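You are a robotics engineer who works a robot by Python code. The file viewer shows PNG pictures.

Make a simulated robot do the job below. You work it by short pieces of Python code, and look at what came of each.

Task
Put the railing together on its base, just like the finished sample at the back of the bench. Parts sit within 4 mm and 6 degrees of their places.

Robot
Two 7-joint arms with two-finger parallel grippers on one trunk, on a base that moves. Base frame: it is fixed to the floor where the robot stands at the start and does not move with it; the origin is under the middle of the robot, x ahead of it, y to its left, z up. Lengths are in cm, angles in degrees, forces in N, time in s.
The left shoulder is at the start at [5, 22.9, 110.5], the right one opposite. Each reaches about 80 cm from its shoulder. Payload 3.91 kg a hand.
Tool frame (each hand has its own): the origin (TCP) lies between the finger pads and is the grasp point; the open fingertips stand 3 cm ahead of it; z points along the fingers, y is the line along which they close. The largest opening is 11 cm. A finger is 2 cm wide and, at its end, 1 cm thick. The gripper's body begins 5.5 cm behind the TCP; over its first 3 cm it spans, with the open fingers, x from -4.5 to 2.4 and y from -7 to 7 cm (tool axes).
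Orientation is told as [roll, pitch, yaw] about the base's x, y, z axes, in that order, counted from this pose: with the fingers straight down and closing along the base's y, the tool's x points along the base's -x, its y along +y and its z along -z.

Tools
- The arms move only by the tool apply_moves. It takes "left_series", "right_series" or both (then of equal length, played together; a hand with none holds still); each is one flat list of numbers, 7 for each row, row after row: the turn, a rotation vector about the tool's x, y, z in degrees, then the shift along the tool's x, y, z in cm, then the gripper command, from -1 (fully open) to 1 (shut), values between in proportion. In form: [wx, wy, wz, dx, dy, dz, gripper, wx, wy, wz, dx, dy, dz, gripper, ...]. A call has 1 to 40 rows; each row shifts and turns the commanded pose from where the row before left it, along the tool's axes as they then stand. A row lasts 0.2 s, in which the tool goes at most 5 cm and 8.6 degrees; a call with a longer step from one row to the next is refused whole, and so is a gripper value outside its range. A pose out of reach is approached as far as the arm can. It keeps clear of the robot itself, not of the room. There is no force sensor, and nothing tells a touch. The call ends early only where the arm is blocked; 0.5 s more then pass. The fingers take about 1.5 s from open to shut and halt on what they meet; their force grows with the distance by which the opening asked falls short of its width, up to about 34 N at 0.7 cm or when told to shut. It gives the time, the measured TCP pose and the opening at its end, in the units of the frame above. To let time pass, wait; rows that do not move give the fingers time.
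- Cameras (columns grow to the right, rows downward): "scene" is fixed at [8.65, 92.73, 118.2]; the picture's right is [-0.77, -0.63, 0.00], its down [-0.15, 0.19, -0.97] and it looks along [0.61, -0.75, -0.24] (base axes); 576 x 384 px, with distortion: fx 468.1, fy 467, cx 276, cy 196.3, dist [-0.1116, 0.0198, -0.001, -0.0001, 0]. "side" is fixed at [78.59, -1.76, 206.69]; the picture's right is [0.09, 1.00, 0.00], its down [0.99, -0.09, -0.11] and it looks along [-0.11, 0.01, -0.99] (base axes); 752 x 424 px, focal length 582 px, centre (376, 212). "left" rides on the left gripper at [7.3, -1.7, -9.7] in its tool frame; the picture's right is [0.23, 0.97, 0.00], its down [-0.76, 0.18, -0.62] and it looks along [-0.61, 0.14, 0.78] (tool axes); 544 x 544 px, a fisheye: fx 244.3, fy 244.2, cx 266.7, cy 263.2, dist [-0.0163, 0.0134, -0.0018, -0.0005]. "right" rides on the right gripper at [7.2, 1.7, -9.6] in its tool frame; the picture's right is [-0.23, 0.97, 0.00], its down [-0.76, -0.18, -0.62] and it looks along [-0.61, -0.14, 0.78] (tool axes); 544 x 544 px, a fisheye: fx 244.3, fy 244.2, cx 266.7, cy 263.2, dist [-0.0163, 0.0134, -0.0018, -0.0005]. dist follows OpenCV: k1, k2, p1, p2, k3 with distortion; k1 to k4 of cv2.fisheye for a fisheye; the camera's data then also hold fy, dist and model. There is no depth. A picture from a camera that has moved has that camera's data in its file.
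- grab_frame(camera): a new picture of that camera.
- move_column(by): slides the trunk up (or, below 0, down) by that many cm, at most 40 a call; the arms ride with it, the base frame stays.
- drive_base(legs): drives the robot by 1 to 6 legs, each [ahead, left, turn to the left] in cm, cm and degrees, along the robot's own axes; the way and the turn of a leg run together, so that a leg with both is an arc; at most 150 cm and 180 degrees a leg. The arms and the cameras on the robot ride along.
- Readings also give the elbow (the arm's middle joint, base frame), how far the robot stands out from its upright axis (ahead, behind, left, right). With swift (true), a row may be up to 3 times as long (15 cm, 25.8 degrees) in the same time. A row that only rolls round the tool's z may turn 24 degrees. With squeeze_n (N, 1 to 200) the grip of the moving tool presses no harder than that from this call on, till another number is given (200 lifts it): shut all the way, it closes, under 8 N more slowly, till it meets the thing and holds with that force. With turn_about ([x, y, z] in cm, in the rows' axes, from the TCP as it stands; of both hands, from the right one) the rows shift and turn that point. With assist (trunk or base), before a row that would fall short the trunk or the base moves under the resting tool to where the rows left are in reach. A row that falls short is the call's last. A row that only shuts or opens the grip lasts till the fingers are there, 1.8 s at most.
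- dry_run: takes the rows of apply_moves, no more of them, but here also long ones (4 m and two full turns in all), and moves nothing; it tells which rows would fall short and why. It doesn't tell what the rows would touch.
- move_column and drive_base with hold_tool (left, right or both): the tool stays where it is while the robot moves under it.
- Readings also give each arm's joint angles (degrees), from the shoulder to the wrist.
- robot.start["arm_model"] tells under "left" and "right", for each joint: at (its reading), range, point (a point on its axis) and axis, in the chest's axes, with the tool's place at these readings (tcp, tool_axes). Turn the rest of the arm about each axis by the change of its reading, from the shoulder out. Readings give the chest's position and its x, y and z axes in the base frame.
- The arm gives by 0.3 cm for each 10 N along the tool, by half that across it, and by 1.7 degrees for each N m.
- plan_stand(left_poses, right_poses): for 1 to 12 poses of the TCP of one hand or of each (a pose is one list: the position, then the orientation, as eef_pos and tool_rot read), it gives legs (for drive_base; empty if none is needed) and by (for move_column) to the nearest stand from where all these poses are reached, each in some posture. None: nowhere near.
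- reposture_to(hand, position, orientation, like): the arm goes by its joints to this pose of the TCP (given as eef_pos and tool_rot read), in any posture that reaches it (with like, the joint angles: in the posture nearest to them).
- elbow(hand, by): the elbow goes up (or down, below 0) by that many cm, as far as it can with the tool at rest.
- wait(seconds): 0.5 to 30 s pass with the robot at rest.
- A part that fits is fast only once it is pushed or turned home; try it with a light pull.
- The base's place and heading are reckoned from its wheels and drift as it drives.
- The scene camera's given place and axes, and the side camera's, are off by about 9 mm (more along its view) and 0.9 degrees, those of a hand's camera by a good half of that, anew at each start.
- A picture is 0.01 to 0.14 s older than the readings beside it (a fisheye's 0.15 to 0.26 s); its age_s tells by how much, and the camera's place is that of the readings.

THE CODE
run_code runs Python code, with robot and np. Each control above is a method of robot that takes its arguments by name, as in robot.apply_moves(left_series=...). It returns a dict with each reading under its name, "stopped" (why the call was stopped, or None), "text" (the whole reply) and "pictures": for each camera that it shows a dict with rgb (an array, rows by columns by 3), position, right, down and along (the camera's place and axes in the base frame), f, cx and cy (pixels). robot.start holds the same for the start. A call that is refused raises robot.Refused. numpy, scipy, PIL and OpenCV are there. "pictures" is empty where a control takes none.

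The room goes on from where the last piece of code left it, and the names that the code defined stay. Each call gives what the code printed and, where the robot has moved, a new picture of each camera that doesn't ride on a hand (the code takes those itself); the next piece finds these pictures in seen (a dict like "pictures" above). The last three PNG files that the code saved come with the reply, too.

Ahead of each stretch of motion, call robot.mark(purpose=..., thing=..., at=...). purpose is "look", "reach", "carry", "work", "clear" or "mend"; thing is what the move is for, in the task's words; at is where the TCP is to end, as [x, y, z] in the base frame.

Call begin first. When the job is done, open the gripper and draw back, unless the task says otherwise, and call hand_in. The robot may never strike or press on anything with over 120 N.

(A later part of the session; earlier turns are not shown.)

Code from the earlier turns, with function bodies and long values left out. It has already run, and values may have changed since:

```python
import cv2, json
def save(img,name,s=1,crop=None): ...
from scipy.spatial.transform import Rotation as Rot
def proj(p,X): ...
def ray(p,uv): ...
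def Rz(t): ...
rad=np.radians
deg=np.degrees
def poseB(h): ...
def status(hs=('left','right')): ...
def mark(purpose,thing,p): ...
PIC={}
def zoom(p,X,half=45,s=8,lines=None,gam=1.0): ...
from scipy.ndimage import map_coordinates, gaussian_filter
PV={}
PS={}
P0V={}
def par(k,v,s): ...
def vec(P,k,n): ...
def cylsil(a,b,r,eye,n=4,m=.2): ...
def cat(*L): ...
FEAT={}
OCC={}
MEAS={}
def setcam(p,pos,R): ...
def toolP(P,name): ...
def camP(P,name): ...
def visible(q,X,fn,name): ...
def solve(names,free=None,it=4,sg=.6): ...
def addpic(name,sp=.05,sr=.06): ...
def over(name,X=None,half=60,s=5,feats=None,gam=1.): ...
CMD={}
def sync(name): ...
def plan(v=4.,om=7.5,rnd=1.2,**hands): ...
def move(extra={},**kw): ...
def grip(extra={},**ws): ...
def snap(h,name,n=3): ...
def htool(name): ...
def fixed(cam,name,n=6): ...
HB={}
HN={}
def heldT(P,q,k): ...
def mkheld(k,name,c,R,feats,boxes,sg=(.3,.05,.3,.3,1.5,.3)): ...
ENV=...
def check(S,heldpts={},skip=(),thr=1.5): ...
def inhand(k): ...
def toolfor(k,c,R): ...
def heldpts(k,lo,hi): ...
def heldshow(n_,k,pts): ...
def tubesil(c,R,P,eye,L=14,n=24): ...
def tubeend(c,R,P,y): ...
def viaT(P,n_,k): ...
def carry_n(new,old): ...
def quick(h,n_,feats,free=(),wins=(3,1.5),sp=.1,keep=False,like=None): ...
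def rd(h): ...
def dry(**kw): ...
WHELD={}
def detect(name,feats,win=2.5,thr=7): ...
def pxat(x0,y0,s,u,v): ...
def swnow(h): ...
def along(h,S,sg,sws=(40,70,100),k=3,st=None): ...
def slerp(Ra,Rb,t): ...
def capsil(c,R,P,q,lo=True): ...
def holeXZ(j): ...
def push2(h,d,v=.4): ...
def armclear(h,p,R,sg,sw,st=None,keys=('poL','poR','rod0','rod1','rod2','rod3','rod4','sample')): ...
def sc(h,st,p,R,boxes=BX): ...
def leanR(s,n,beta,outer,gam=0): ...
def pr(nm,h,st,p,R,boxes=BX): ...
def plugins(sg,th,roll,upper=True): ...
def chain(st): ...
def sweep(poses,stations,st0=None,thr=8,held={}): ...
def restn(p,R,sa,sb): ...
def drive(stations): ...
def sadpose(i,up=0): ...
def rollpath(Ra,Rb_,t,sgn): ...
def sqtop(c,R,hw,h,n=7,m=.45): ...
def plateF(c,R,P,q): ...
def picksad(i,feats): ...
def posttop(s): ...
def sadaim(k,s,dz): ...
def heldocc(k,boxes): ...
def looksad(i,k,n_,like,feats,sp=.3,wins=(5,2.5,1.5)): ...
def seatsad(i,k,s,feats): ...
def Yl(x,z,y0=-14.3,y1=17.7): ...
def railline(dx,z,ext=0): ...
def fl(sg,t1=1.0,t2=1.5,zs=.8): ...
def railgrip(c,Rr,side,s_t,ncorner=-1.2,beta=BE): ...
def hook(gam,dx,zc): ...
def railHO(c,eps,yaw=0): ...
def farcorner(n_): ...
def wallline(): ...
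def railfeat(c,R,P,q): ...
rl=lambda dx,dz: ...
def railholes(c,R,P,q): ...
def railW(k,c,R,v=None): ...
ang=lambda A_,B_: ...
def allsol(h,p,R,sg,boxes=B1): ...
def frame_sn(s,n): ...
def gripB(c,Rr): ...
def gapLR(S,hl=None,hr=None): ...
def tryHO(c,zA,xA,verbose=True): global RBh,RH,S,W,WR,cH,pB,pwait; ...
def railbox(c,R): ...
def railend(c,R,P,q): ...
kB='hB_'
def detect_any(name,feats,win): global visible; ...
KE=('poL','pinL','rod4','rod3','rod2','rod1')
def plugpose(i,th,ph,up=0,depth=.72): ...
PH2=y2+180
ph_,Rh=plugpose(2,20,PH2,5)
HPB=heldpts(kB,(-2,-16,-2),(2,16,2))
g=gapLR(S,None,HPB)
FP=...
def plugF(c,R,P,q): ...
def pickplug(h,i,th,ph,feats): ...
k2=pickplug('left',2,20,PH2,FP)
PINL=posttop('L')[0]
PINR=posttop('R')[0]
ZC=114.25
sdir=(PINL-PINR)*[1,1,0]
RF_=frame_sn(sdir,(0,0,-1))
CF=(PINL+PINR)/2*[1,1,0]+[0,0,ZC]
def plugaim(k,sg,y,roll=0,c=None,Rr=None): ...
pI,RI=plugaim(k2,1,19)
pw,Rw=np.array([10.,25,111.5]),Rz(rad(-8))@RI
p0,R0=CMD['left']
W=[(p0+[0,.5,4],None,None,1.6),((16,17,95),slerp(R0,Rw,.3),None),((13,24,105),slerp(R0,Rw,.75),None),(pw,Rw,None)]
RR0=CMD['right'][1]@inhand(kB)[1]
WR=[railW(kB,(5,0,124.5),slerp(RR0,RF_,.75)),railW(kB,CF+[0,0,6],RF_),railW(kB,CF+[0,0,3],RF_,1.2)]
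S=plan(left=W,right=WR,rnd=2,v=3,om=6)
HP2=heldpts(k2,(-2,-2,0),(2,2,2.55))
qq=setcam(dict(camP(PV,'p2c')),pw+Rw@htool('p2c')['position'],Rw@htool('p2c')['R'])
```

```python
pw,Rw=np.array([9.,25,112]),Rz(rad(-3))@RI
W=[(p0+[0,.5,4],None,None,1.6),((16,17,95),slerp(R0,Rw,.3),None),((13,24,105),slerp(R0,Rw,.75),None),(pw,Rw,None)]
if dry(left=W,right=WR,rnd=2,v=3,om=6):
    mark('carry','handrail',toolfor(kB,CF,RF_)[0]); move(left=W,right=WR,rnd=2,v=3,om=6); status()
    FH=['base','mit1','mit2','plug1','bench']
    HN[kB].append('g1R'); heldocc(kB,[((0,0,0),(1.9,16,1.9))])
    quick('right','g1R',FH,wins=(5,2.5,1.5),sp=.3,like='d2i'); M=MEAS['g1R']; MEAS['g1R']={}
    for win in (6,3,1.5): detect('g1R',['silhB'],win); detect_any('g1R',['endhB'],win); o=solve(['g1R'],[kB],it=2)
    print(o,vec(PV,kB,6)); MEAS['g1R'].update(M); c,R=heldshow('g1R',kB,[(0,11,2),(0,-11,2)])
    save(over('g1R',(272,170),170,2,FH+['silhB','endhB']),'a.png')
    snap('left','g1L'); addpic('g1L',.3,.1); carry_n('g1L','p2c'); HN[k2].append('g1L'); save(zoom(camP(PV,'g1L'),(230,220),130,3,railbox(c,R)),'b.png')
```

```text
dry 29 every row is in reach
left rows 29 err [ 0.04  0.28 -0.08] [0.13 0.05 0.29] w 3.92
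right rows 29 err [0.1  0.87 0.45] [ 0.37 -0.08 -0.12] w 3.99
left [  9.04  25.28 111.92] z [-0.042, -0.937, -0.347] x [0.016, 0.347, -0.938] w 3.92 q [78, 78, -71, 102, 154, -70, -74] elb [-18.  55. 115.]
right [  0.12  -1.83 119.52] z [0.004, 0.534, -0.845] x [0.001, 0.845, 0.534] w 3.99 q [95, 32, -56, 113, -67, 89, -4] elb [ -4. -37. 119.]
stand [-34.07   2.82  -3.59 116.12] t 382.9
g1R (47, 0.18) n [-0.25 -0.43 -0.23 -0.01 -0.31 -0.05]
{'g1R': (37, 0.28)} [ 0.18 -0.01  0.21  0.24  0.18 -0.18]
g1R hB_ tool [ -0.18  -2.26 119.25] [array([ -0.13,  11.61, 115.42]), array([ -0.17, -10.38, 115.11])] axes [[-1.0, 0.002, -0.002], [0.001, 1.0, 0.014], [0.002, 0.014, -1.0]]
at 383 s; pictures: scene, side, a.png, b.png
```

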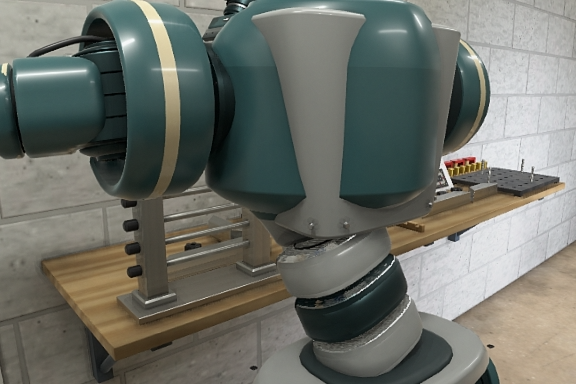

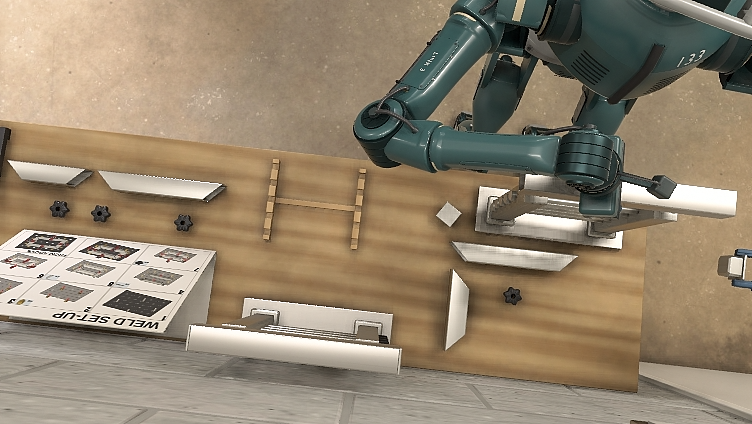

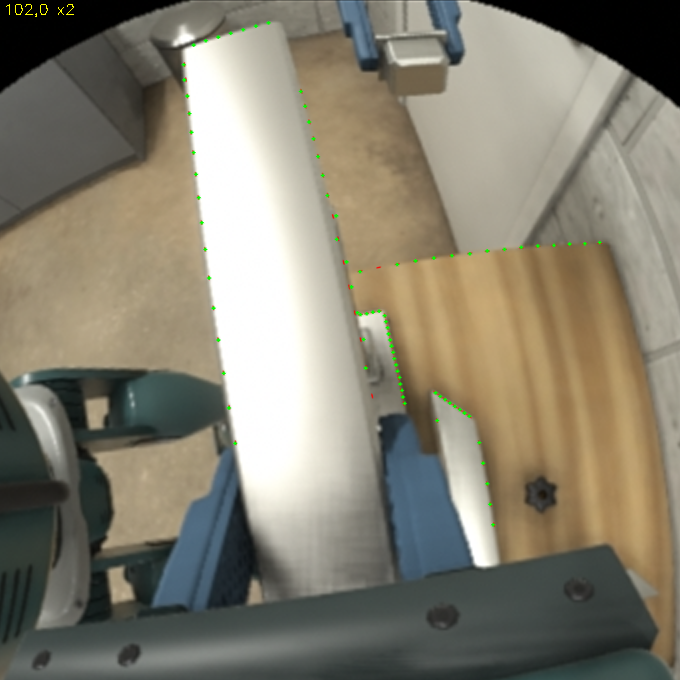

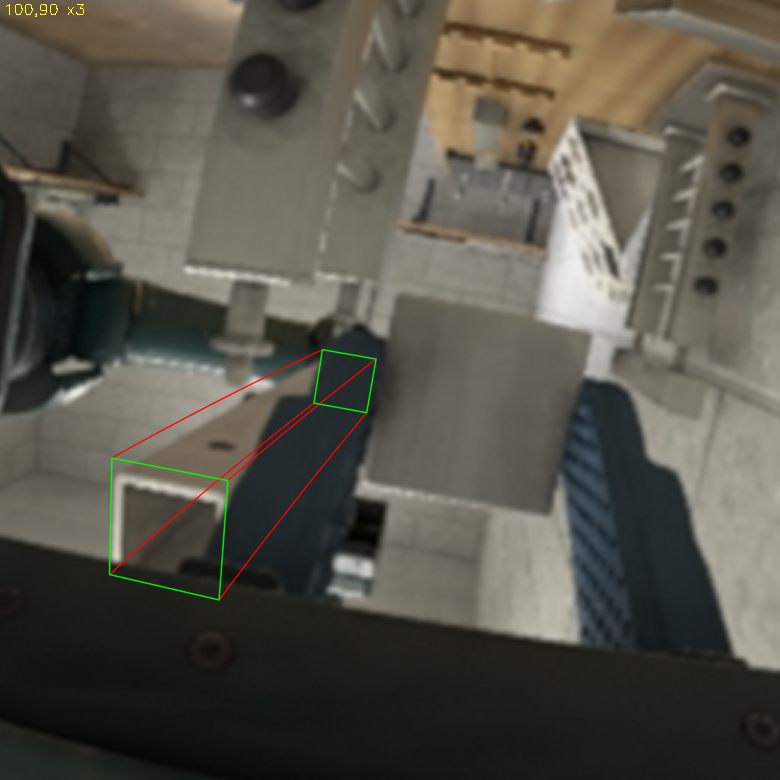

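```python
qs=fixed('side','sdE')
par('zpl',109.5,.15); par('zfl',112.25,.15)
def stemF(s):
    def f(P,q):
        c=posttop(s)[0]*[1,1,0]; return cat(cylsil(c+[0,0,109.9],c+[0,0,111.6],.7,q['position'],5,.05),cylsil(c+[0,0,112.45],c+[0,0,113.1],.5,q['position'],2,.05))
    return f
FEAT['stemL']=stemF('L'); FEAT['stemR']=stemF('R')
RY=np.array([[1,0,0],[0,0,1],[0,-1,0.]])
for j in range(5): FEAT['capw%d'%j]=lambda P,q,j=j:tuple(v[:9] for v in capsil(holeXZ(j)*[1,0,1]+[0,13.05,0],RY,P,q))
def plateEdge(P,q):
    c=posttop('L')[0]*[1,1,0]; X,T=sqtop(c,np.eye(3),1.97,P['zpl'],8,.3); return X[:16],T[:16]
FEAT['plateL']=plateEdge
NREF=['g1R']
FEAT['silvB']=lambda P,q:tubesil(*viaT(P,NREF[0],kB),P,q['position'],16,40)
FEAT['endvB']=lambda P,q:railend(*viaT(P,NREF[0],kB),P,q)
FEAT['topvB']=lambda P,q:tubeend(*viaT(P,NREF[0],kB),P,16)
FEAT['holevB']=lambda P,q:tuple(v[:12] for v in railholes(*viaT(P,NREF[0],kB),P,q))
FL=['silwpL','capw4','capw3','stemL','plateL','mit2','bar']
PV['g1Ln2']+=0
for win in (6,3,1.5): detect('g1L',FL,win); o=solve(['g1L'],['g1Ln'],it=2)
print(o,vec(PV,'g1Ln',6))
save(over('g1L',(190,190),100,5,FL+['silvB','topvB','holevB']),'a.png')
save(np.hstack([over('sdE',(715,203),35,7,['silvB','endvB']),over('sdE',(540,185),35,7,['silvB','endvB'])]),'b.png')
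```

```text
{'g1L': (123, 0.43)} [-0.12  0.02 -0.01 -0.05 -0.04 -0.02]
at 383 s; pictures: a.png, b.png
```

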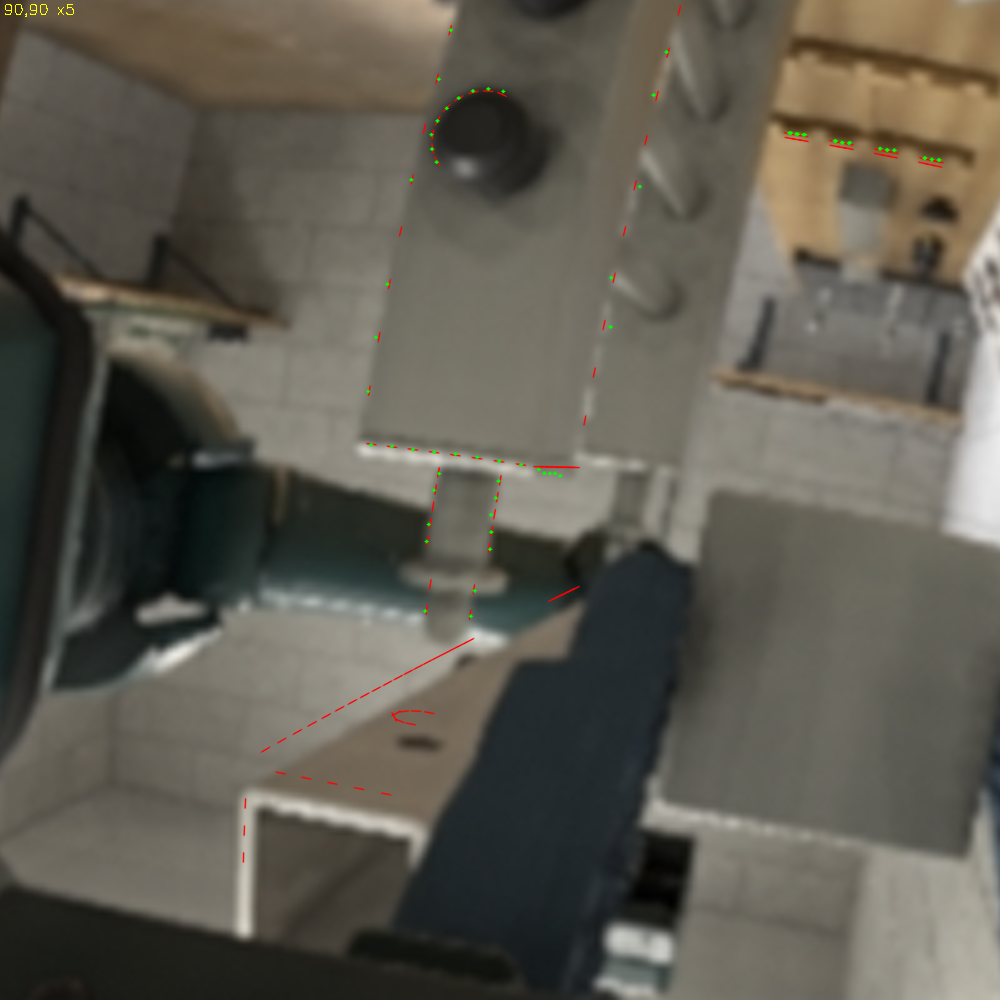

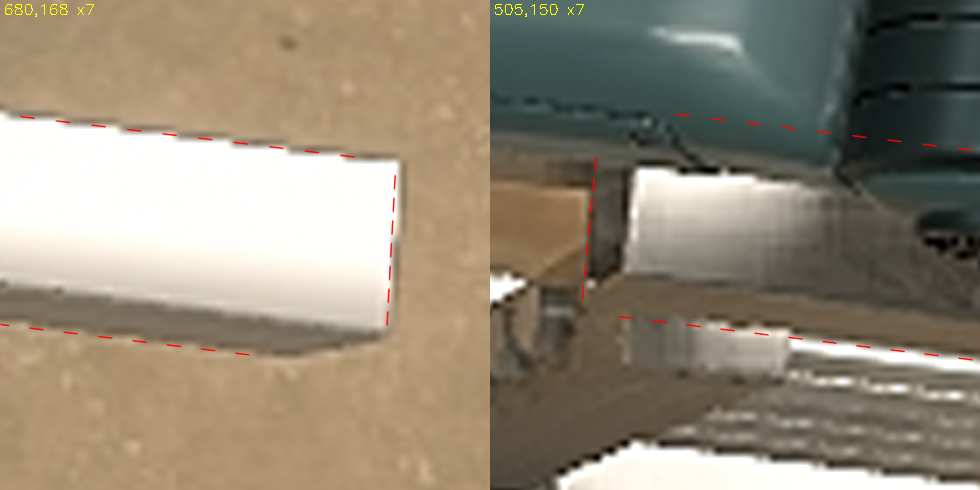

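```python
for i_,s_ in enumerate((.5,.04,.5,.15,2.,.15)): PS[kB+str(i_)]=s_
print(vec(PV,kB,6),HB[kB][0]); PV[kB+'4']+=1.2; PV[kB+'2']-=.2
heldshow('g1R',kB,[(0,11,2),(0,-11,2)])
def detect_box(name,feats,win,box):
    """only points that fall in a pixel box"""
    global visible
    v0=visible
    def vis(q,X,fn,name): uv=proj(q,X); return (uv[:,0]>box[0])&(uv[:,0]<box[2])&(uv[:,1]>box[1])&(uv[:,1]<box[3])
    visible=vis
    try: detect(name,feats,win)
    finally: visible=v0
def fitrail(nR,nL,nS,boxL,wins=(4,2.5,1.5)):
    NREF[0]=nR; MEAS[nR].pop('silhB',None)
    for win in wins:
        detect_any(nR,['endhB'],win); detect_box(nL,['silvB','holevB','topvB'],min(win,3),boxL); detect_box(nS,['silvB'],min(win,2.5),(680,100,752,300)); detect_box(nS,['endvB'],min(win,2.5),(480,100,752,300))
        o=solve([nR,nL,nS],[kB,nR+'n',nL+'n'],it=3)
    print(o,vec(PV,kB,6),vec(PV,nR+'n',6),vec(PV,nL+'n',6),{n_:{f:len(m) for f,m in MEAS[n_].items() if 'B' in f} for n_ in (nR,nL,nS)})
    c,R=viaT(PV,nR,kB); hl,hr=c+R@[0,11,2],c+R@[0,-11,2]; print('holes',hl,hr,'pins',PINL[:2],PINR[:2],'rot',deg(Rot.from_matrix(R@RF_.T).as_rotvec())); return c,R
c,R=fitrail('g1R','g1L','sdE',(120,222,186,270))
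save(np.hstack([over('g1L',(170,230),45,7,FL+['silvB','topvB','holevB']),np.vstack([over('sdE',(715,203),22,7,['silvB','endvB']),over('sdE',(530,185),22,7,['endvB']),np.zeros((14,308,3),np.uint8)]),over('g1R',(245,105),105,3,['silhB','endhB'])]),'a.png')
```

```text
[ 0.18 -0.01  0.21  0.24  0.18 -0.18] [1.15 0.02 2.99]
g1R hB_ tool [ -0.18  -2.26 119.25] [array([ -0.14,  11.54, 115.82]), array([ -0.17, -10.44, 115.05])] axes [[-1.0, 0.001, -0.002], [0.001, 0.999, 0.035], [0.002, 0.035, -0.999]]
{'g1R': (54, 0.24), 'g1L': (152, 0.4), 'sdE': (30, 0.54)} [ 0.22  0.01 -0.12  0.02 -0.57  0.04] [-0.26 -0.53  0.19 -0.05 -0.27 -0.08] [-0.14 -0.04 -0.03 -0.04 -0.02  0.  ] {'g1R': {'endhB': 7}, 'g1L': {'silvB': 18, 'holevB': 11}, 'sdE': {'silvB': 17, 'endvB': 13}}
holes [ -0.05  11.34 115.99] [ -0.22 -10.65 115.99] pins [ 0.01 10.95] [ -0.04 -11.  ] rot [ 0.01 -0.14 -0.3 ]
at 383 s; pictures: a.png
```

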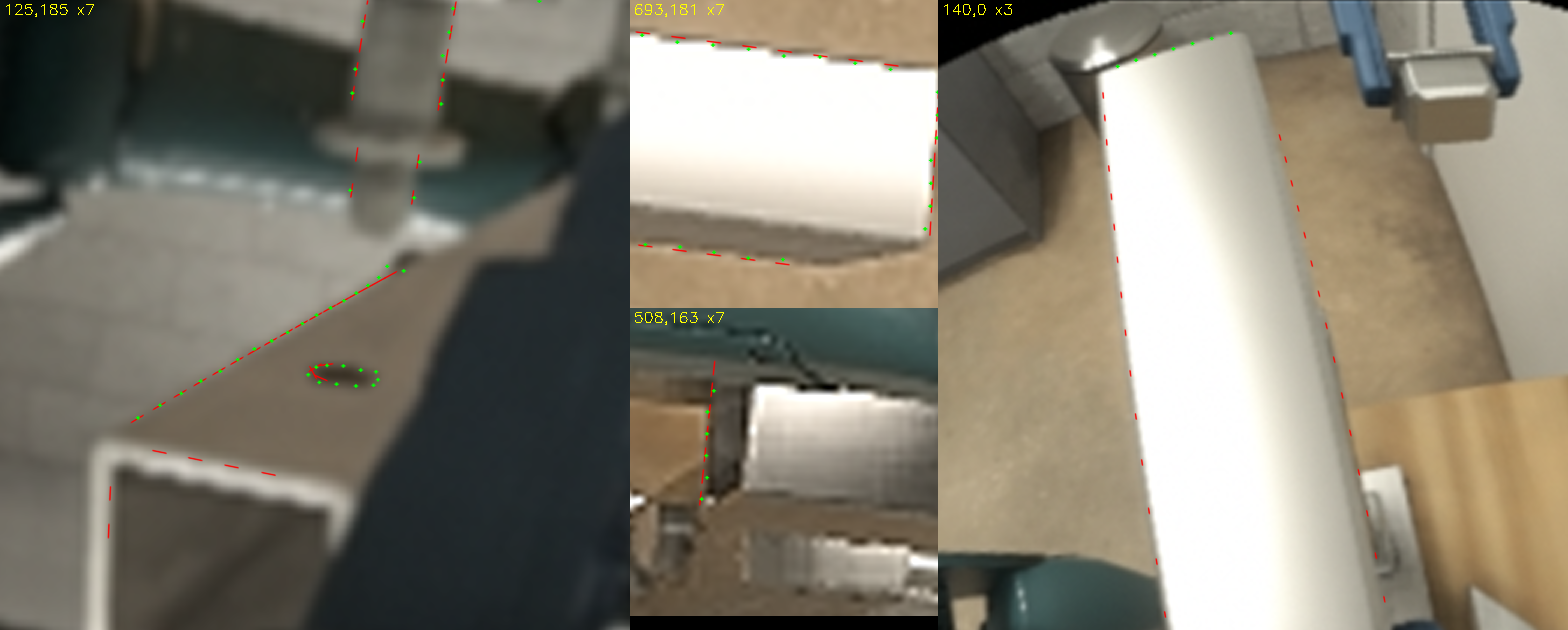

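```python
def ridge_det(name,fn,win,box,minc=25):
    q=camP(PV,name); img=PIC[name]['rgb'].astype(float).mean(2); s=np.arange(-win-2,win+2.01,.2); X,T=FEAT[fn](PV,q); uv=proj(q,X); t=proj(q,X+.01*T)-uv; t/=np.linalg.norm(t,axis=1)[:,None]; n=np.stack([-t[:,1],t[:,0]],1); out=[]
    for i in range(len(X)):
        if not(box[0]<uv[i,0]<box[2] and box[1]<uv[i,1]<box[3]): continue
        pts=uv[i]+s[:,None,None]*n[i]+np.array([-1,0,1.])[None,:,None]*t[i]; pr=map_coordinates(img,[pts[...,1],pts[...,0]],order=1).mean(1); b=max(pr[0],pr[-1])
        if pr.max()-b<minc: continue
        w=np.clip(pr-(b+.4*(pr.max()-b)),0,None); out.append(np.r_[i,uv[i]+(w@s)/w.sum()*n[i],n[i]])
    if len(out)>1: MEAS[name][fn]=np.array(out)
def fitrail(nR,nL,nS,boxL,wins=(4,2.5,1.5),freeB=True):
    NREF[0]=nR; MEAS[nR].pop('silhB',None)
    for win in wins:
        detect_any(nR,['endhB'],win); detect_box(nL,['silvB','holevB'],min(win,3),boxL); ridge_det(nL,'topvB',min(win,3),boxL); detect_box(nS,['silvB'],min(win,2.5),(680,100,752,300)); detect_box(nS,['endvB'],min(win,2.5),(480,100,752,300))
        o=solve([nR,nL,nS],[kB]*freeB+[nR+'n',nL+'n'],it=3)
    print(o,vec(PV,kB,6),vec(PV,nR+'n',6),vec(PV,nL+'n',6),{n_:{f:len(m) for f,m in MEAS[n_].items() if 'B' in f} for n_ in (nR,nL,nS)})
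    c,R=viaT(PV,nR,kB); hl,hr=c+R@[0,11,2],c+R@[0,-11,2]; print('holes',hl,hr,'pins',PINL[:2],PINR[:2],'rot',deg(Rot.from_matrix(R@RF_.T).as_rotvec())); return c,R
c,R=fitrail('g1R','g1L','sdE',(120,222,180,270),(3,2,1.5))
qL=camP(PV,'g1L')
def hitY(q,uv,Y): d=np.ravel(ray(q,uv)); return q['position']+d*(Y-q['position'][1])/d[1]
print('pin tip',hitY(qL,pxat(125,185,7,378,236),10.97),'flange',hitY(qL,pxat(125,185,7,390,143),10.97))
sync('g1R'); move(v=.7,right=[railW(kB,CF+[0,0,1.75],RF_)])
def lookrail(t,pr_,boxL,ps):
    nR,nL,nS='g%sR'%t,'g%sL'%t,'sd'+ps; HN[kB].append(nR); quick('right',nR,FH,wins=(3,1.5),sp=.25,like='g%sR'%pr_); HN[k2].append(nL); quick('left',nL,FL,wins=(3,1.5),sp=.15,like='g%sL'%pr_); fixed('side',nS)
    for i_ in range(6): P0V[kB+str(i_)]=PV[kB+str(i_)]
    c,R=fitrail(nR,nL,nS,boxL); sync(nR); sync(nL)
    save(np.hstack([over(nL,(170,222),45,7,FL+['silvB','topvB','holevB']),np.vstack([over(nS,(705,203),22,7,['silvB','endvB']),over(nS,(525,185),22,7,['endvB']),np.zeros((14,308,3),np.uint8)])]),'a.png'); return c,R
for i_,s_ in enumerate((.1,.03,.1,.1,.5,.1)): PS[kB+str(i_)]=s_
FL=['silwpL','capw4','capw3','stemL','plateL','mit2']
c,R=lookrail('2','1',(120,215,180,270),'F')
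```

```text
{'g1R': (54, 0.23), 'g1L': (159, 0.46), 'sdE': (31, 0.53)} [ 0.19  0.    0.02  0.06 -0.13 -0.02] [-0.27 -0.54  0.23 -0.06 -0.28 -0.07] [-0.16 -0.13 -0.04 -0.03 -0.01 -0.01] {'g1R': {'endhB': 7}, 'g1L': {'topvB': 8, 'silvB': 16, 'holevB': 12}, 'sdE': {'silvB': 18, 'endvB': 13}}
holes [ -0.08  11.4  115.97] [ -0.21 -10.6  115.8 ] pins [ 0.01 10.95] [ -0.04 -11.  ] rot [ 0.44 -0.14 -0.21]
pin tip [  0.06  10.97 113.72] flange [  0.04  10.97 112.21]
right rows 6 err [ 0.28  0.59 -0.16] [ 0.4   0.05 -0.25] w 3.99
g2R (47, 0.29) n [-0.31 -0.67 -0.07 -0.09 -0.25 -0.11]
g2L (99, 0.43) n [-0.11 -0.03 -0.02  0.05  0.04  0.02]
{'g2R': (54, 0.26), 'g2L': (134, 0.41), 'sdF': (28, 0.64)} [ 0.15  0.01  0.06  0.09  0.09 -0.02] [-0.29 -0.69  0.05 -0.1  -0.21 -0.11] [-0.12 -0.11 -0.04  0.06  0.06  0.02] {'g2R': {'endhB': 7}, 'g2L': {'topvB': 16, 'silvB': 11, 'holevB': 8}, 'sdF': {'silvB': 15, 'endvB': 13}}
holes [  0.06  11.1  114.14] [ -0.09 -10.9  113.92] pins [ 0.01 10.95] [ -0.04 -11.  ] rot [ 0.58 -0.16 -0.25]
at 385 s; pictures: scene, side, a.png
```

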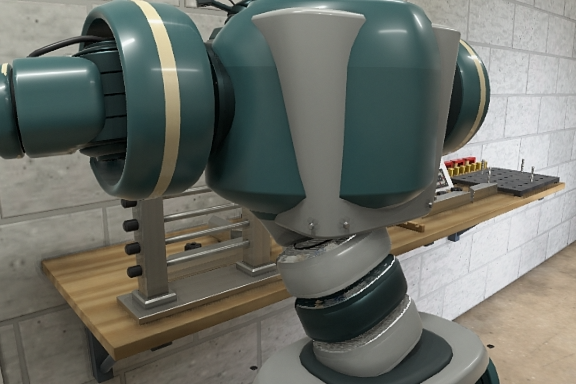

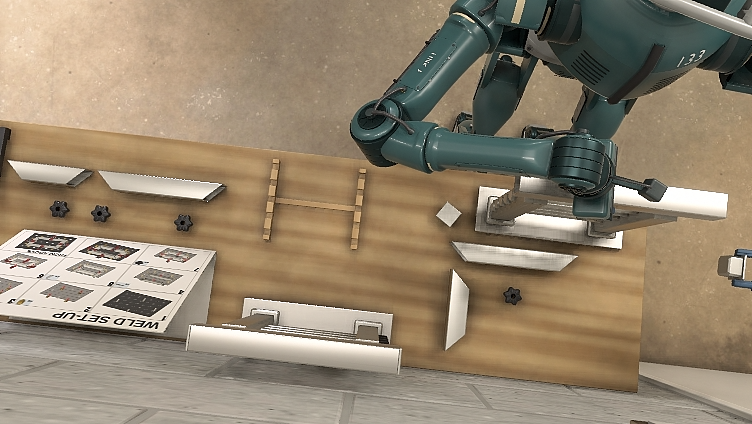

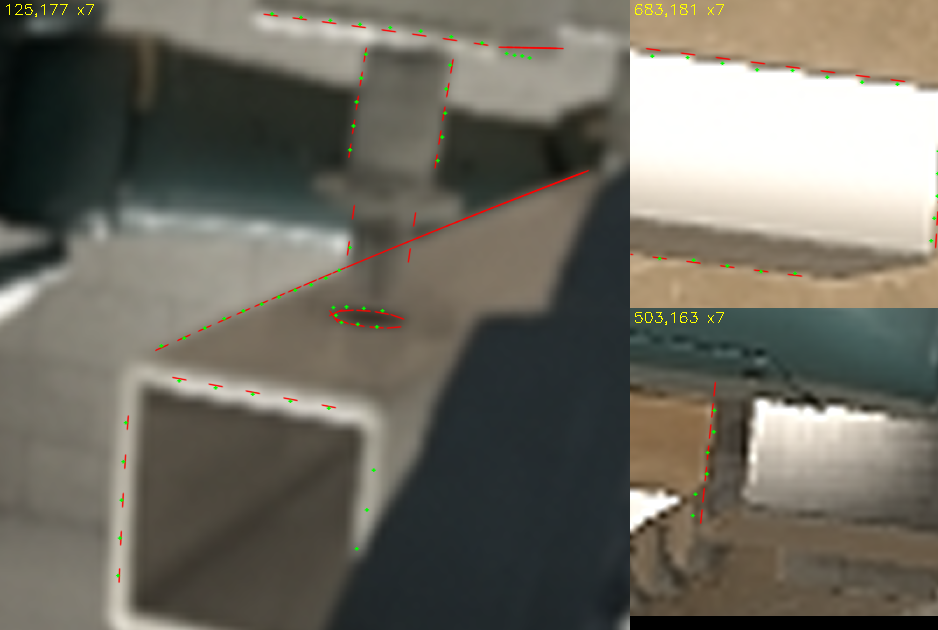

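```python
b=rd('right'); c0=CMD['right'][0]; Rb0=poseB('right')[1]
move(v=.35,right=[railW(kB,CF+[0,0,1.6],RF_),railW(kB,CF+[0,0,.8],RF_)]); lag=(CMD['right'][0]-c0)-(rd('right')-b); print('lag',lag)
c,R=lookrail('3','2',(120,208,180,270),'G')
```

```text
right rows 6 err [ 0.18  0.54 -0.28] [-0.08  0.06  0.27] w 3.99
lag [ 0.14 -0.05  0.05]
g3R (47, 0.2) n [-0.3  -0.41  0.04 -0.1  -0.2  -0.11]
g3L (104, 0.46) n [-0.12 -0.06 -0.05  0.07  0.1   0.05]
{'g3R': (54, 0.22), 'g3L': (139, 0.51), 'sdG': (26, 0.53)} [ 0.11  0.    0.05  0.12  0.22 -0.04] [-0.31 -0.47  0.17 -0.1  -0.2  -0.1 ] [-0.16 -0.21 -0.13  0.06  0.1   0.06] {'g3R': {'endhB': 7}, 'g3L': {'topvB': 19, 'silvB': 9, 'holevB': 7}, 'sdG': {'silvB': 13, 'endvB': 13}}
holes [ -0.07  11.06 112.99] [ -0.08 -10.94 113.07] pins [ 0.01 10.95] [ -0.04 -11.  ] rot [-0.22 -0.04  0.12]
at 386 s; pictures: scene, side, a.png
```

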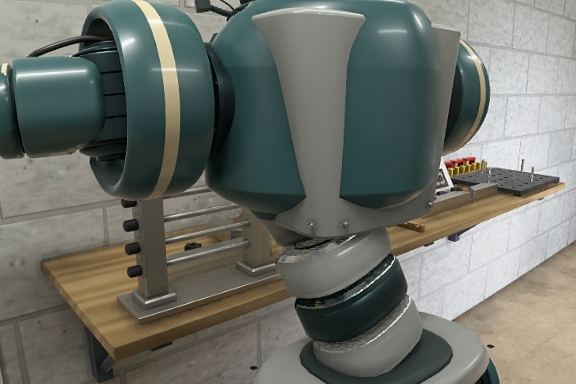

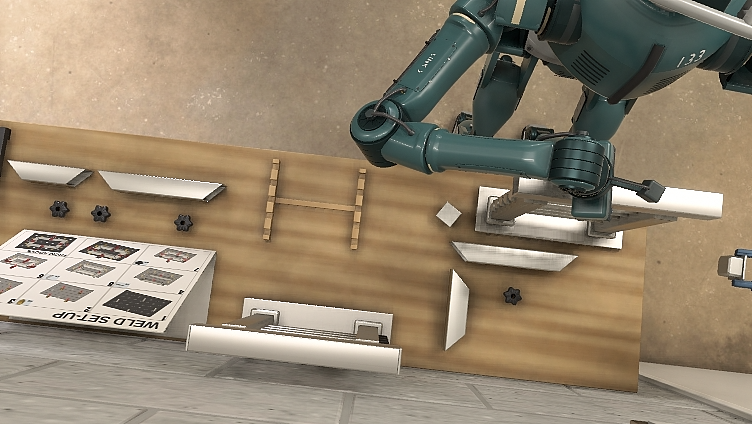

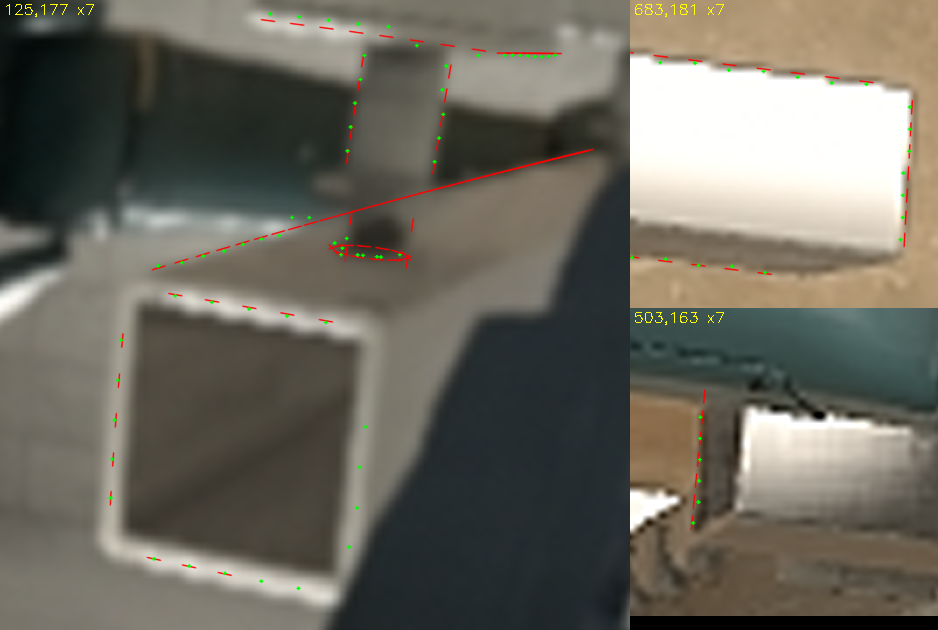

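```python
mark('work','handrail',toolfor(kB,CF,RF_)[0]); lag=push2('right',(0,0,-1.25),.35)
c,R=lookrail('4','3',(120,200,180,270),'H')
```

```text
right rows 7 err [0.29 0.54 0.25] [0.76 0.04 0.23] w 3.99
lag [-0.05 -0.14 -0.53] other moved [-0.06  0.03  0.01]
g4R (47, 0.15) n [-0.4  -0.41  0.03 -0.11 -0.18 -0.12]
g4L (98, 0.61) n [-0.17 -0.22 -0.11  0.06  0.13  0.12]
{'g4R': (54, 0.21), 'g4L': (132, 0.52), 'sdH': (26, 0.53)} [ 0.05 -0.    0.05  0.13  0.4  -0.06] [-0.43 -0.46  0.13 -0.1  -0.2  -0.13] [-0.17 -0.26 -0.13  0.05  0.15  0.12] {'g4R': {'endhB': 7}, 'g4L': {'topvB': 19, 'silvB': 10, 'holevB': 5}, 'sdH': {'silvB': 12, 'endvB': 14}}
holes [ -0.08  11.15 112.23] [  0.   -10.85 112.02] pins [ 0.01 10.95] [ -0.04 -11.  ] rot [ 0.56 -0.09  0.36]
at 388 s; pictures: scene, side, a.png
```

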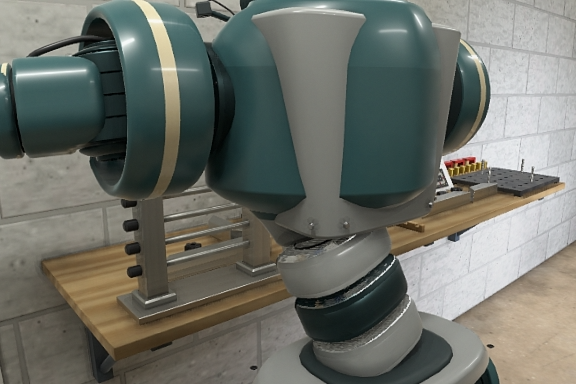

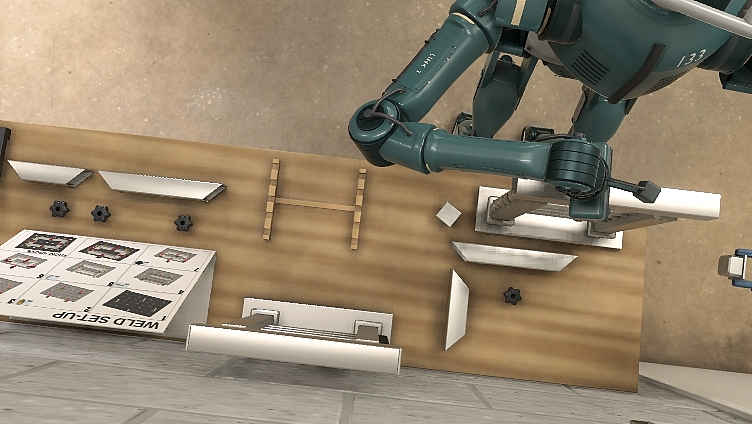

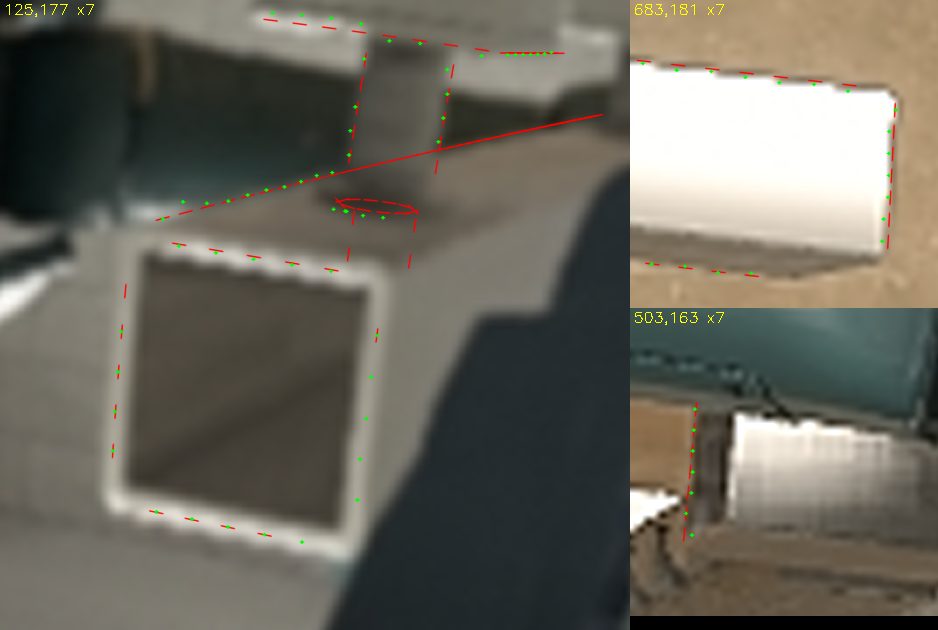

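```python
def endshift(a,b,uv=(160,232),half=20):
    A_=PIC[a]['rgb'][uv[1]-half:uv[1]+half,uv[0]-half:uv[0]+half].astype(np.float32).mean(2); B_=PIC[b]['rgb'][uv[1]-half:uv[1]+half,uv[0]-half:uv[0]+half].astype(np.float32).mean(2)
    return cv2.findTransformECC(A_,B_,np.eye(2,3,dtype=np.float32),cv2.MOTION_TRANSLATION,(3,60,1e-5),None,1)[1][:,2].round(2)
lag=push2('right',(0,0,.85),.35); snap('left','g5L'); addpic('g5L')
print('rail end',endshift('g4L','g5L'),'plate',endshift('g4L','g5L',(176,176),12),'cap',endshift('g4L','g5L',(187,118),14))
save(np.hstack([zoom(camP(PV,n_),(170,215),48,6) for n_ in ('g4L','g5L')]),'a.png')
```

```text
right rows 5 err [ 0.28  0.32 -0.65] [-0.63  0.34  0.08] w 3.99
lag [-0.04  0.12  0.54] other moved [ 0.05 -0.03  0.01]
rail end [-0.04  0.69] plate [-0.22  0.12] cap [-0.33 -0.09]
at 389 s; pictures: scene, side, a.png
```

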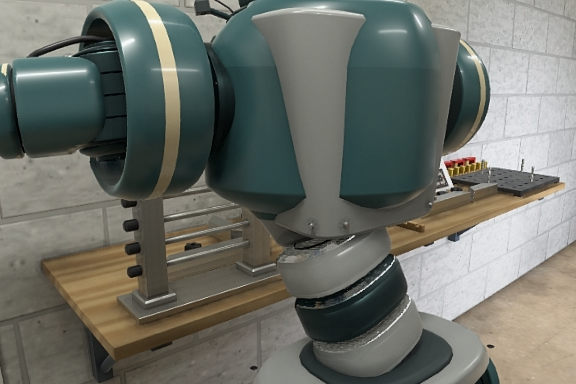

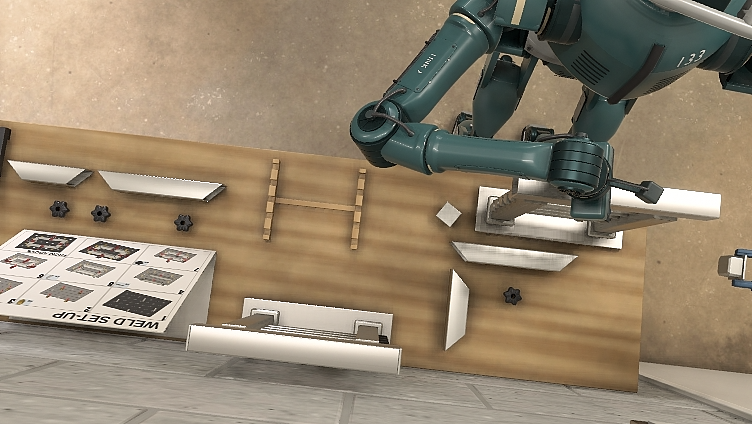

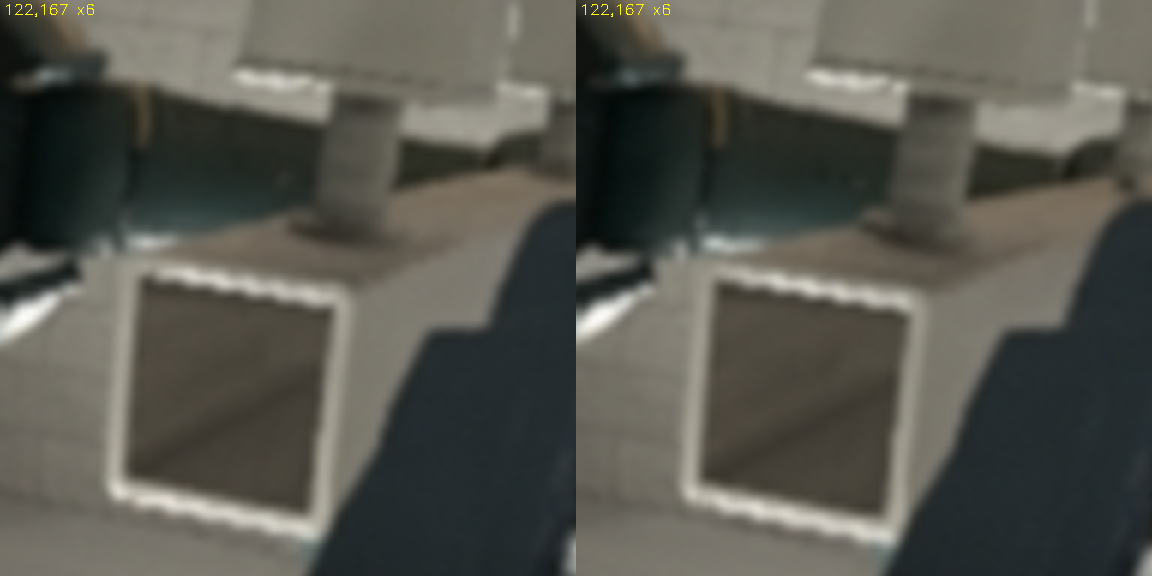

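```python
ENV['hrail']=((-2,-16,112.2),(2,16,116.3))
pI,RI=plugaim(k2,1,18.0); mark('carry','left end plug',plugaim(k2,1,14.6)[0])
W=[(pI+[2.5,2,-.8],RI,None),(pI,RI,None,1.5)]; WR=[(CMD['right'][0]+[0,0,-.62],None,None,.4)]
S=plan(left=W,right=WR,v=2.5); check({'left':S['left']},{'left':HP2},thr=3)
move(left=W,right=WR,v=2.5); status()
WRAIL=[CF.copy(),RF_.copy()]
FE=['silwpL','capw4','capw3','capw2','stemL','plateL','mit2','mit1','base']
HN[k2].append('e2a'); quick('left','e2a',FE,wins=(5,2.5,1.5),sp=.3,like='g4L')
FEAT['topwr']=lambda P,q:tubeend(*WRAIL,P,16)
save(over('e2a',(262,200),150,3,FE+['plugh2','topwr','silwr']),'a.png')
```

```text
left near: {('held', 'hrail'): (2.0, 8.0)}
left rows 8 err [0.21 0.09 0.31] [ 0.23 -0.15 -0.05] w 3.92
right rows 8 err [ 0.4   0.22 -0.27] [ 0.27  0.34 -0.02] w 3.99
left [  0.23  23.17 115.39] z [0.002, -0.937, -0.349] x [0.003, 0.349, -0.937] w 3.92 q [78, 93, -67, 123, 158, -62, -67] elb [-25.  56. 117.]
right [  0.34  -2.28 116.03] z [-0.004, 0.533, -0.846] x [-0.003, 0.846, 0.533] w 3.99 q [90, 34, -58, 116, -70, 87, -6] elb [ -5. -38. 117.]
stand [-34.07   2.82  -3.59 116.13] t 391.2
e2a (177, 0.34) n [-0.14 -0.08 -0.19  0.11  0.16  0.2 ]
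at 391 s; pictures: scene, side, a.png
```

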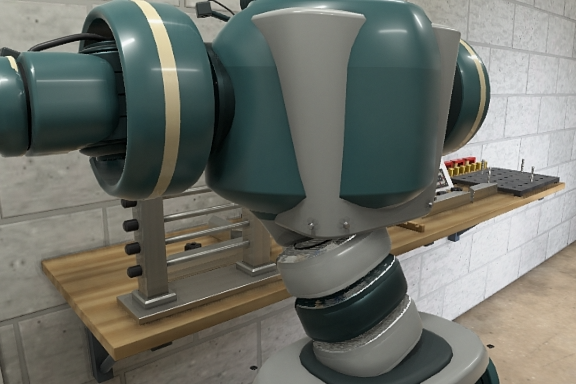

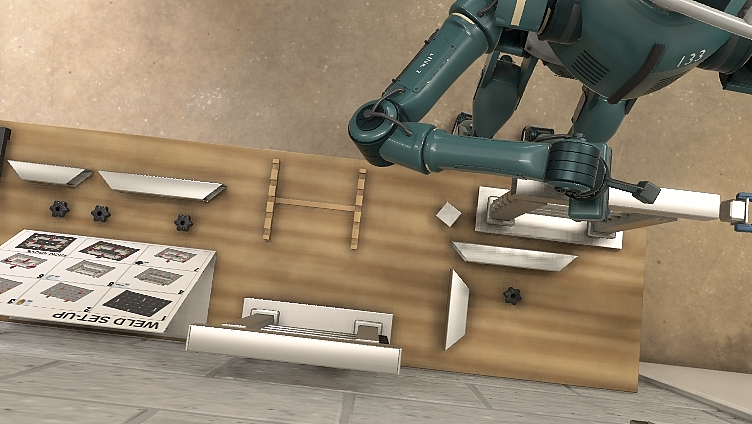

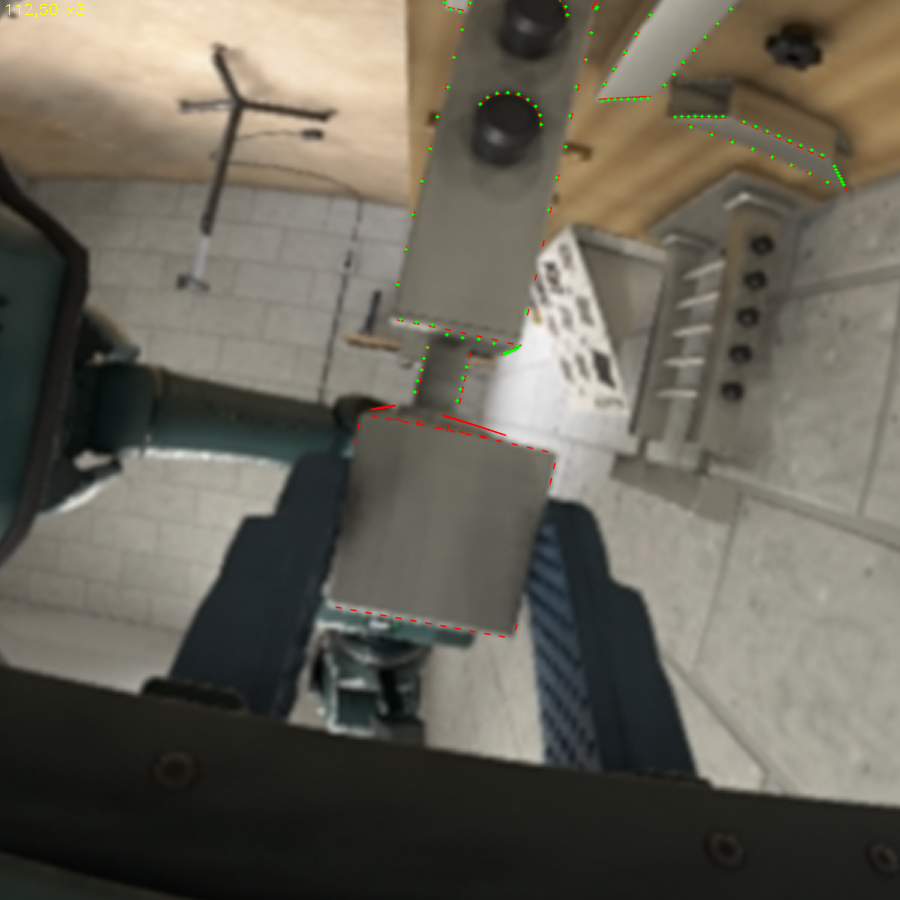

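```python
M=MEAS['e2a']; MEAS['e2a']={}
for win in (3,1.5): detect('e2a',['plugh2'],win); o=solve(['e2a'],[k2],it=2)
MEAS['e2a'].update(M); print(o,vec(PV,k2,6)); cp,Rp=heldshow('e2a',k2,[(0,0,0)])
qs=fixed('side','sdI'); HN[kB].append('g6R'); quick('right','g6R',FH,wins=(3,1.5),sp=.25,like='g4R'); cr,Rr_=heldshow('g6R',kB,[(0,16,0),(0,11,2),(0,-11,2)])
def plugbox(c,R):
    S_=lambda a,h:c+np.array([[a,a,h],[a,-a,h],[-a,-a,h],[-a,a,h],[a,a,h]])@R.T
    return [(S_(1.97,2.55),(0,255,255)),(S_(1.65,2.25),(0,128,255)),(S_(1.65,.3),(0,128,255))]
L_=railbox(CF,RF_)+plugbox(cp,Rp)
save(np.hstack([np.vstack([zoom(qs,(722,208),28,8),zoom(qs,(722,208),28,8,L_)]),np.vstack([zoom(camP(PV,'g6R'),(215,30),56,4),zoom(camP(PV,'g6R'),(215,30),56,4,L_)])]),'a.png')
```

```text
{'e2a': (26, 0.51)} [ 0.04 -0.01 -0.2   0.04 -0.12 -0.12]
e2a hp2_ tool [  0.16  23.18 115.12] [array([  0.16,  18.22, 114.27])] axes [[0.001, -0.002, 1.0], [1.0, -0.002, -0.001], [0.002, 1.0, 0.002]]
g6R (47, 0.15) n [-0.27 -0.37  0.06 -0.11 -0.2  -0.13]
g6R hB_ tool [ -0.02  -2.57 116.03] [array([ -0.01,  16.07, 114.26]), array([ -0.  ,  11.09, 112.21]), array([  0.02, -10.91, 111.97])] axes [[-1.0, -0.001, -0.001], [-0.001, 1.0, 0.011], [0.001, 0.011, -1.0]]
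at 391 s; pictures: a.png
```

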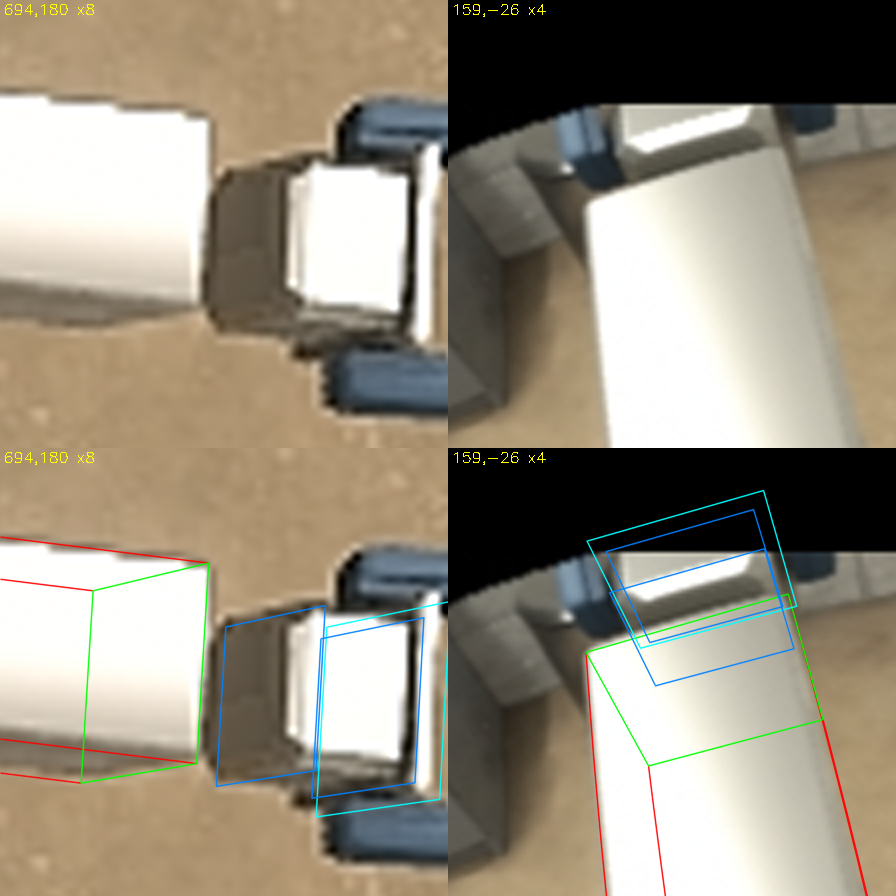

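```python
PV[k2+'2']=-.1; sync('e2a'); CE=CF+[0,0,.03]
def lookplug(h,k,n_,like,feats):
    HN[k].append(n_); quick(h,n_,feats,wins=(3,2,1.5),sp=.2,like=like); c,R=heldT(PV,camP(PV,n_),k); sync(n_); print('foot',c,'axis',R[:,2],R[:,0]); return c
move(v=.6,left=[(*plugaim(k2,1,16.45,0,CE),None)]); c=lookplug('left',k2,'e2b','e2a',FE)
assert np.abs((c-CE)[[0,2]]).max()<.3
b=rd('left'); c0=CMD['left'][0]; move(v=.4,left=[(*plugaim(k2,1,min(c[1],16.45)-.2,0,CE),None),(*plugaim(k2,1,15.45,0,CE),None)]); lag=(CMD['left'][0]-c0)-(rd('left')-b); print('lag',lag)
c=lookplug('left',k2,'e2c','e2b',FE); qs=fixed('side','sdJ')
save(np.hstack([over('e2c',(262,215),56,4,FE+['plugh2']),zoom(qs,(722,208),28,8)]),'a.png')
```

```text
left rows 6 err [0.14 0.16 0.08] [ 0.13 -0.05 -0.01] w 3.92
e2b (151, 0.32) n [-0.24 -0.05 -0.27  0.06  0.11  0.16]
foot [ -0.12  16.59 114.17] axis [0. 1. 0.] [ 0. -0.  1.]
left rows 6 err [0.19 0.   0.29] [ 0.13 -0.33 -0.16] w 3.92
lag [ 0.09 -0.01 -0.11]
e2c (145, 0.31) n [-0.29  0.1  -0.25  0.    0.07  0.18]
foot [ -0.01  15.59 114.32] axis [0. 1. 0.] [-0. -0.  1.]
at 394 s; pictures: scene, side, a.png
```

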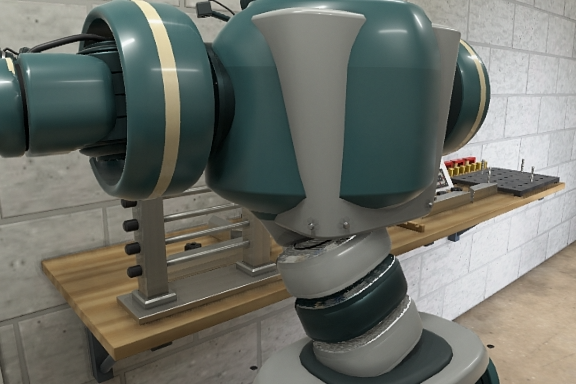

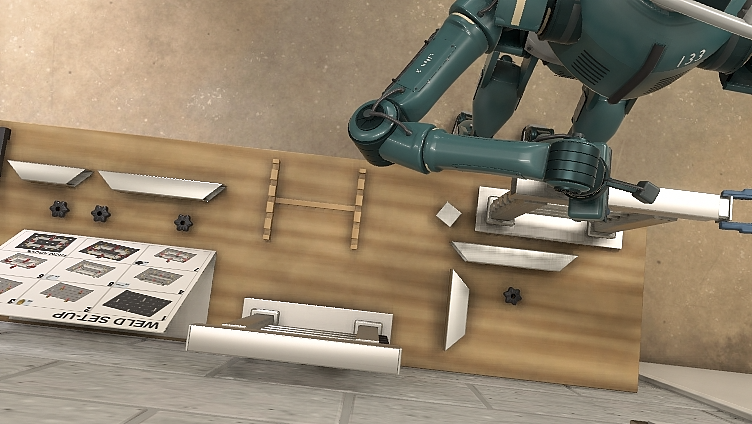

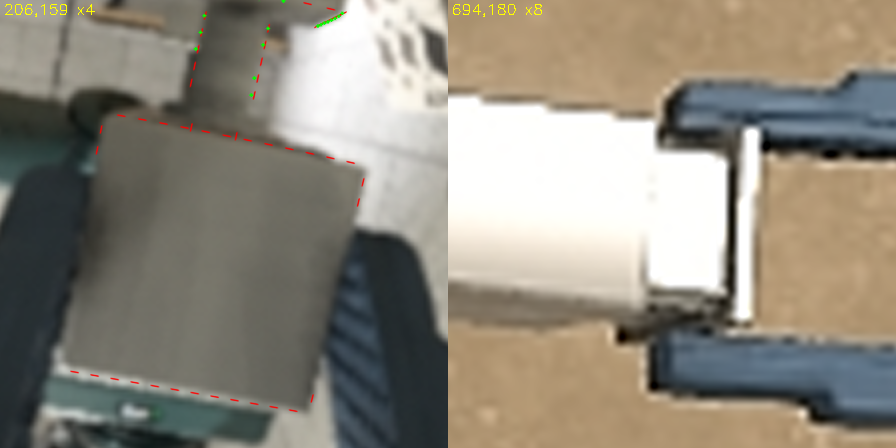

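```python
mark('work','left end plug',plugaim(k2,1,13.75,0,CE)[0]); lag=push2('left',(0,-1.1,0),.4)
c=lookplug('left',k2,'e2d','e2c',FE); qs=fixed('side','sdK')
save(np.hstack([over('e2d',(262,215),56,4,FE+['plugh2']),zoom(qs,(722,208),28,8)]),'a.png')
```

```text
left rows 6 err [ 0.22 -0.28  0.17] [-0.02 -0.11  0.01] w 3.92
lag [-0.    0.12  0.07] other moved [-0.05  0.15 -0.18]
e2d (131, 0.28) n [-0.23 -0.06 -0.14  0.    0.18  0.08]
foot [  0.02  14.31 114.32] axis [0. 1. 0.] [-0. -0.  1.]
at 395 s; pictures: scene, side, a.png
```

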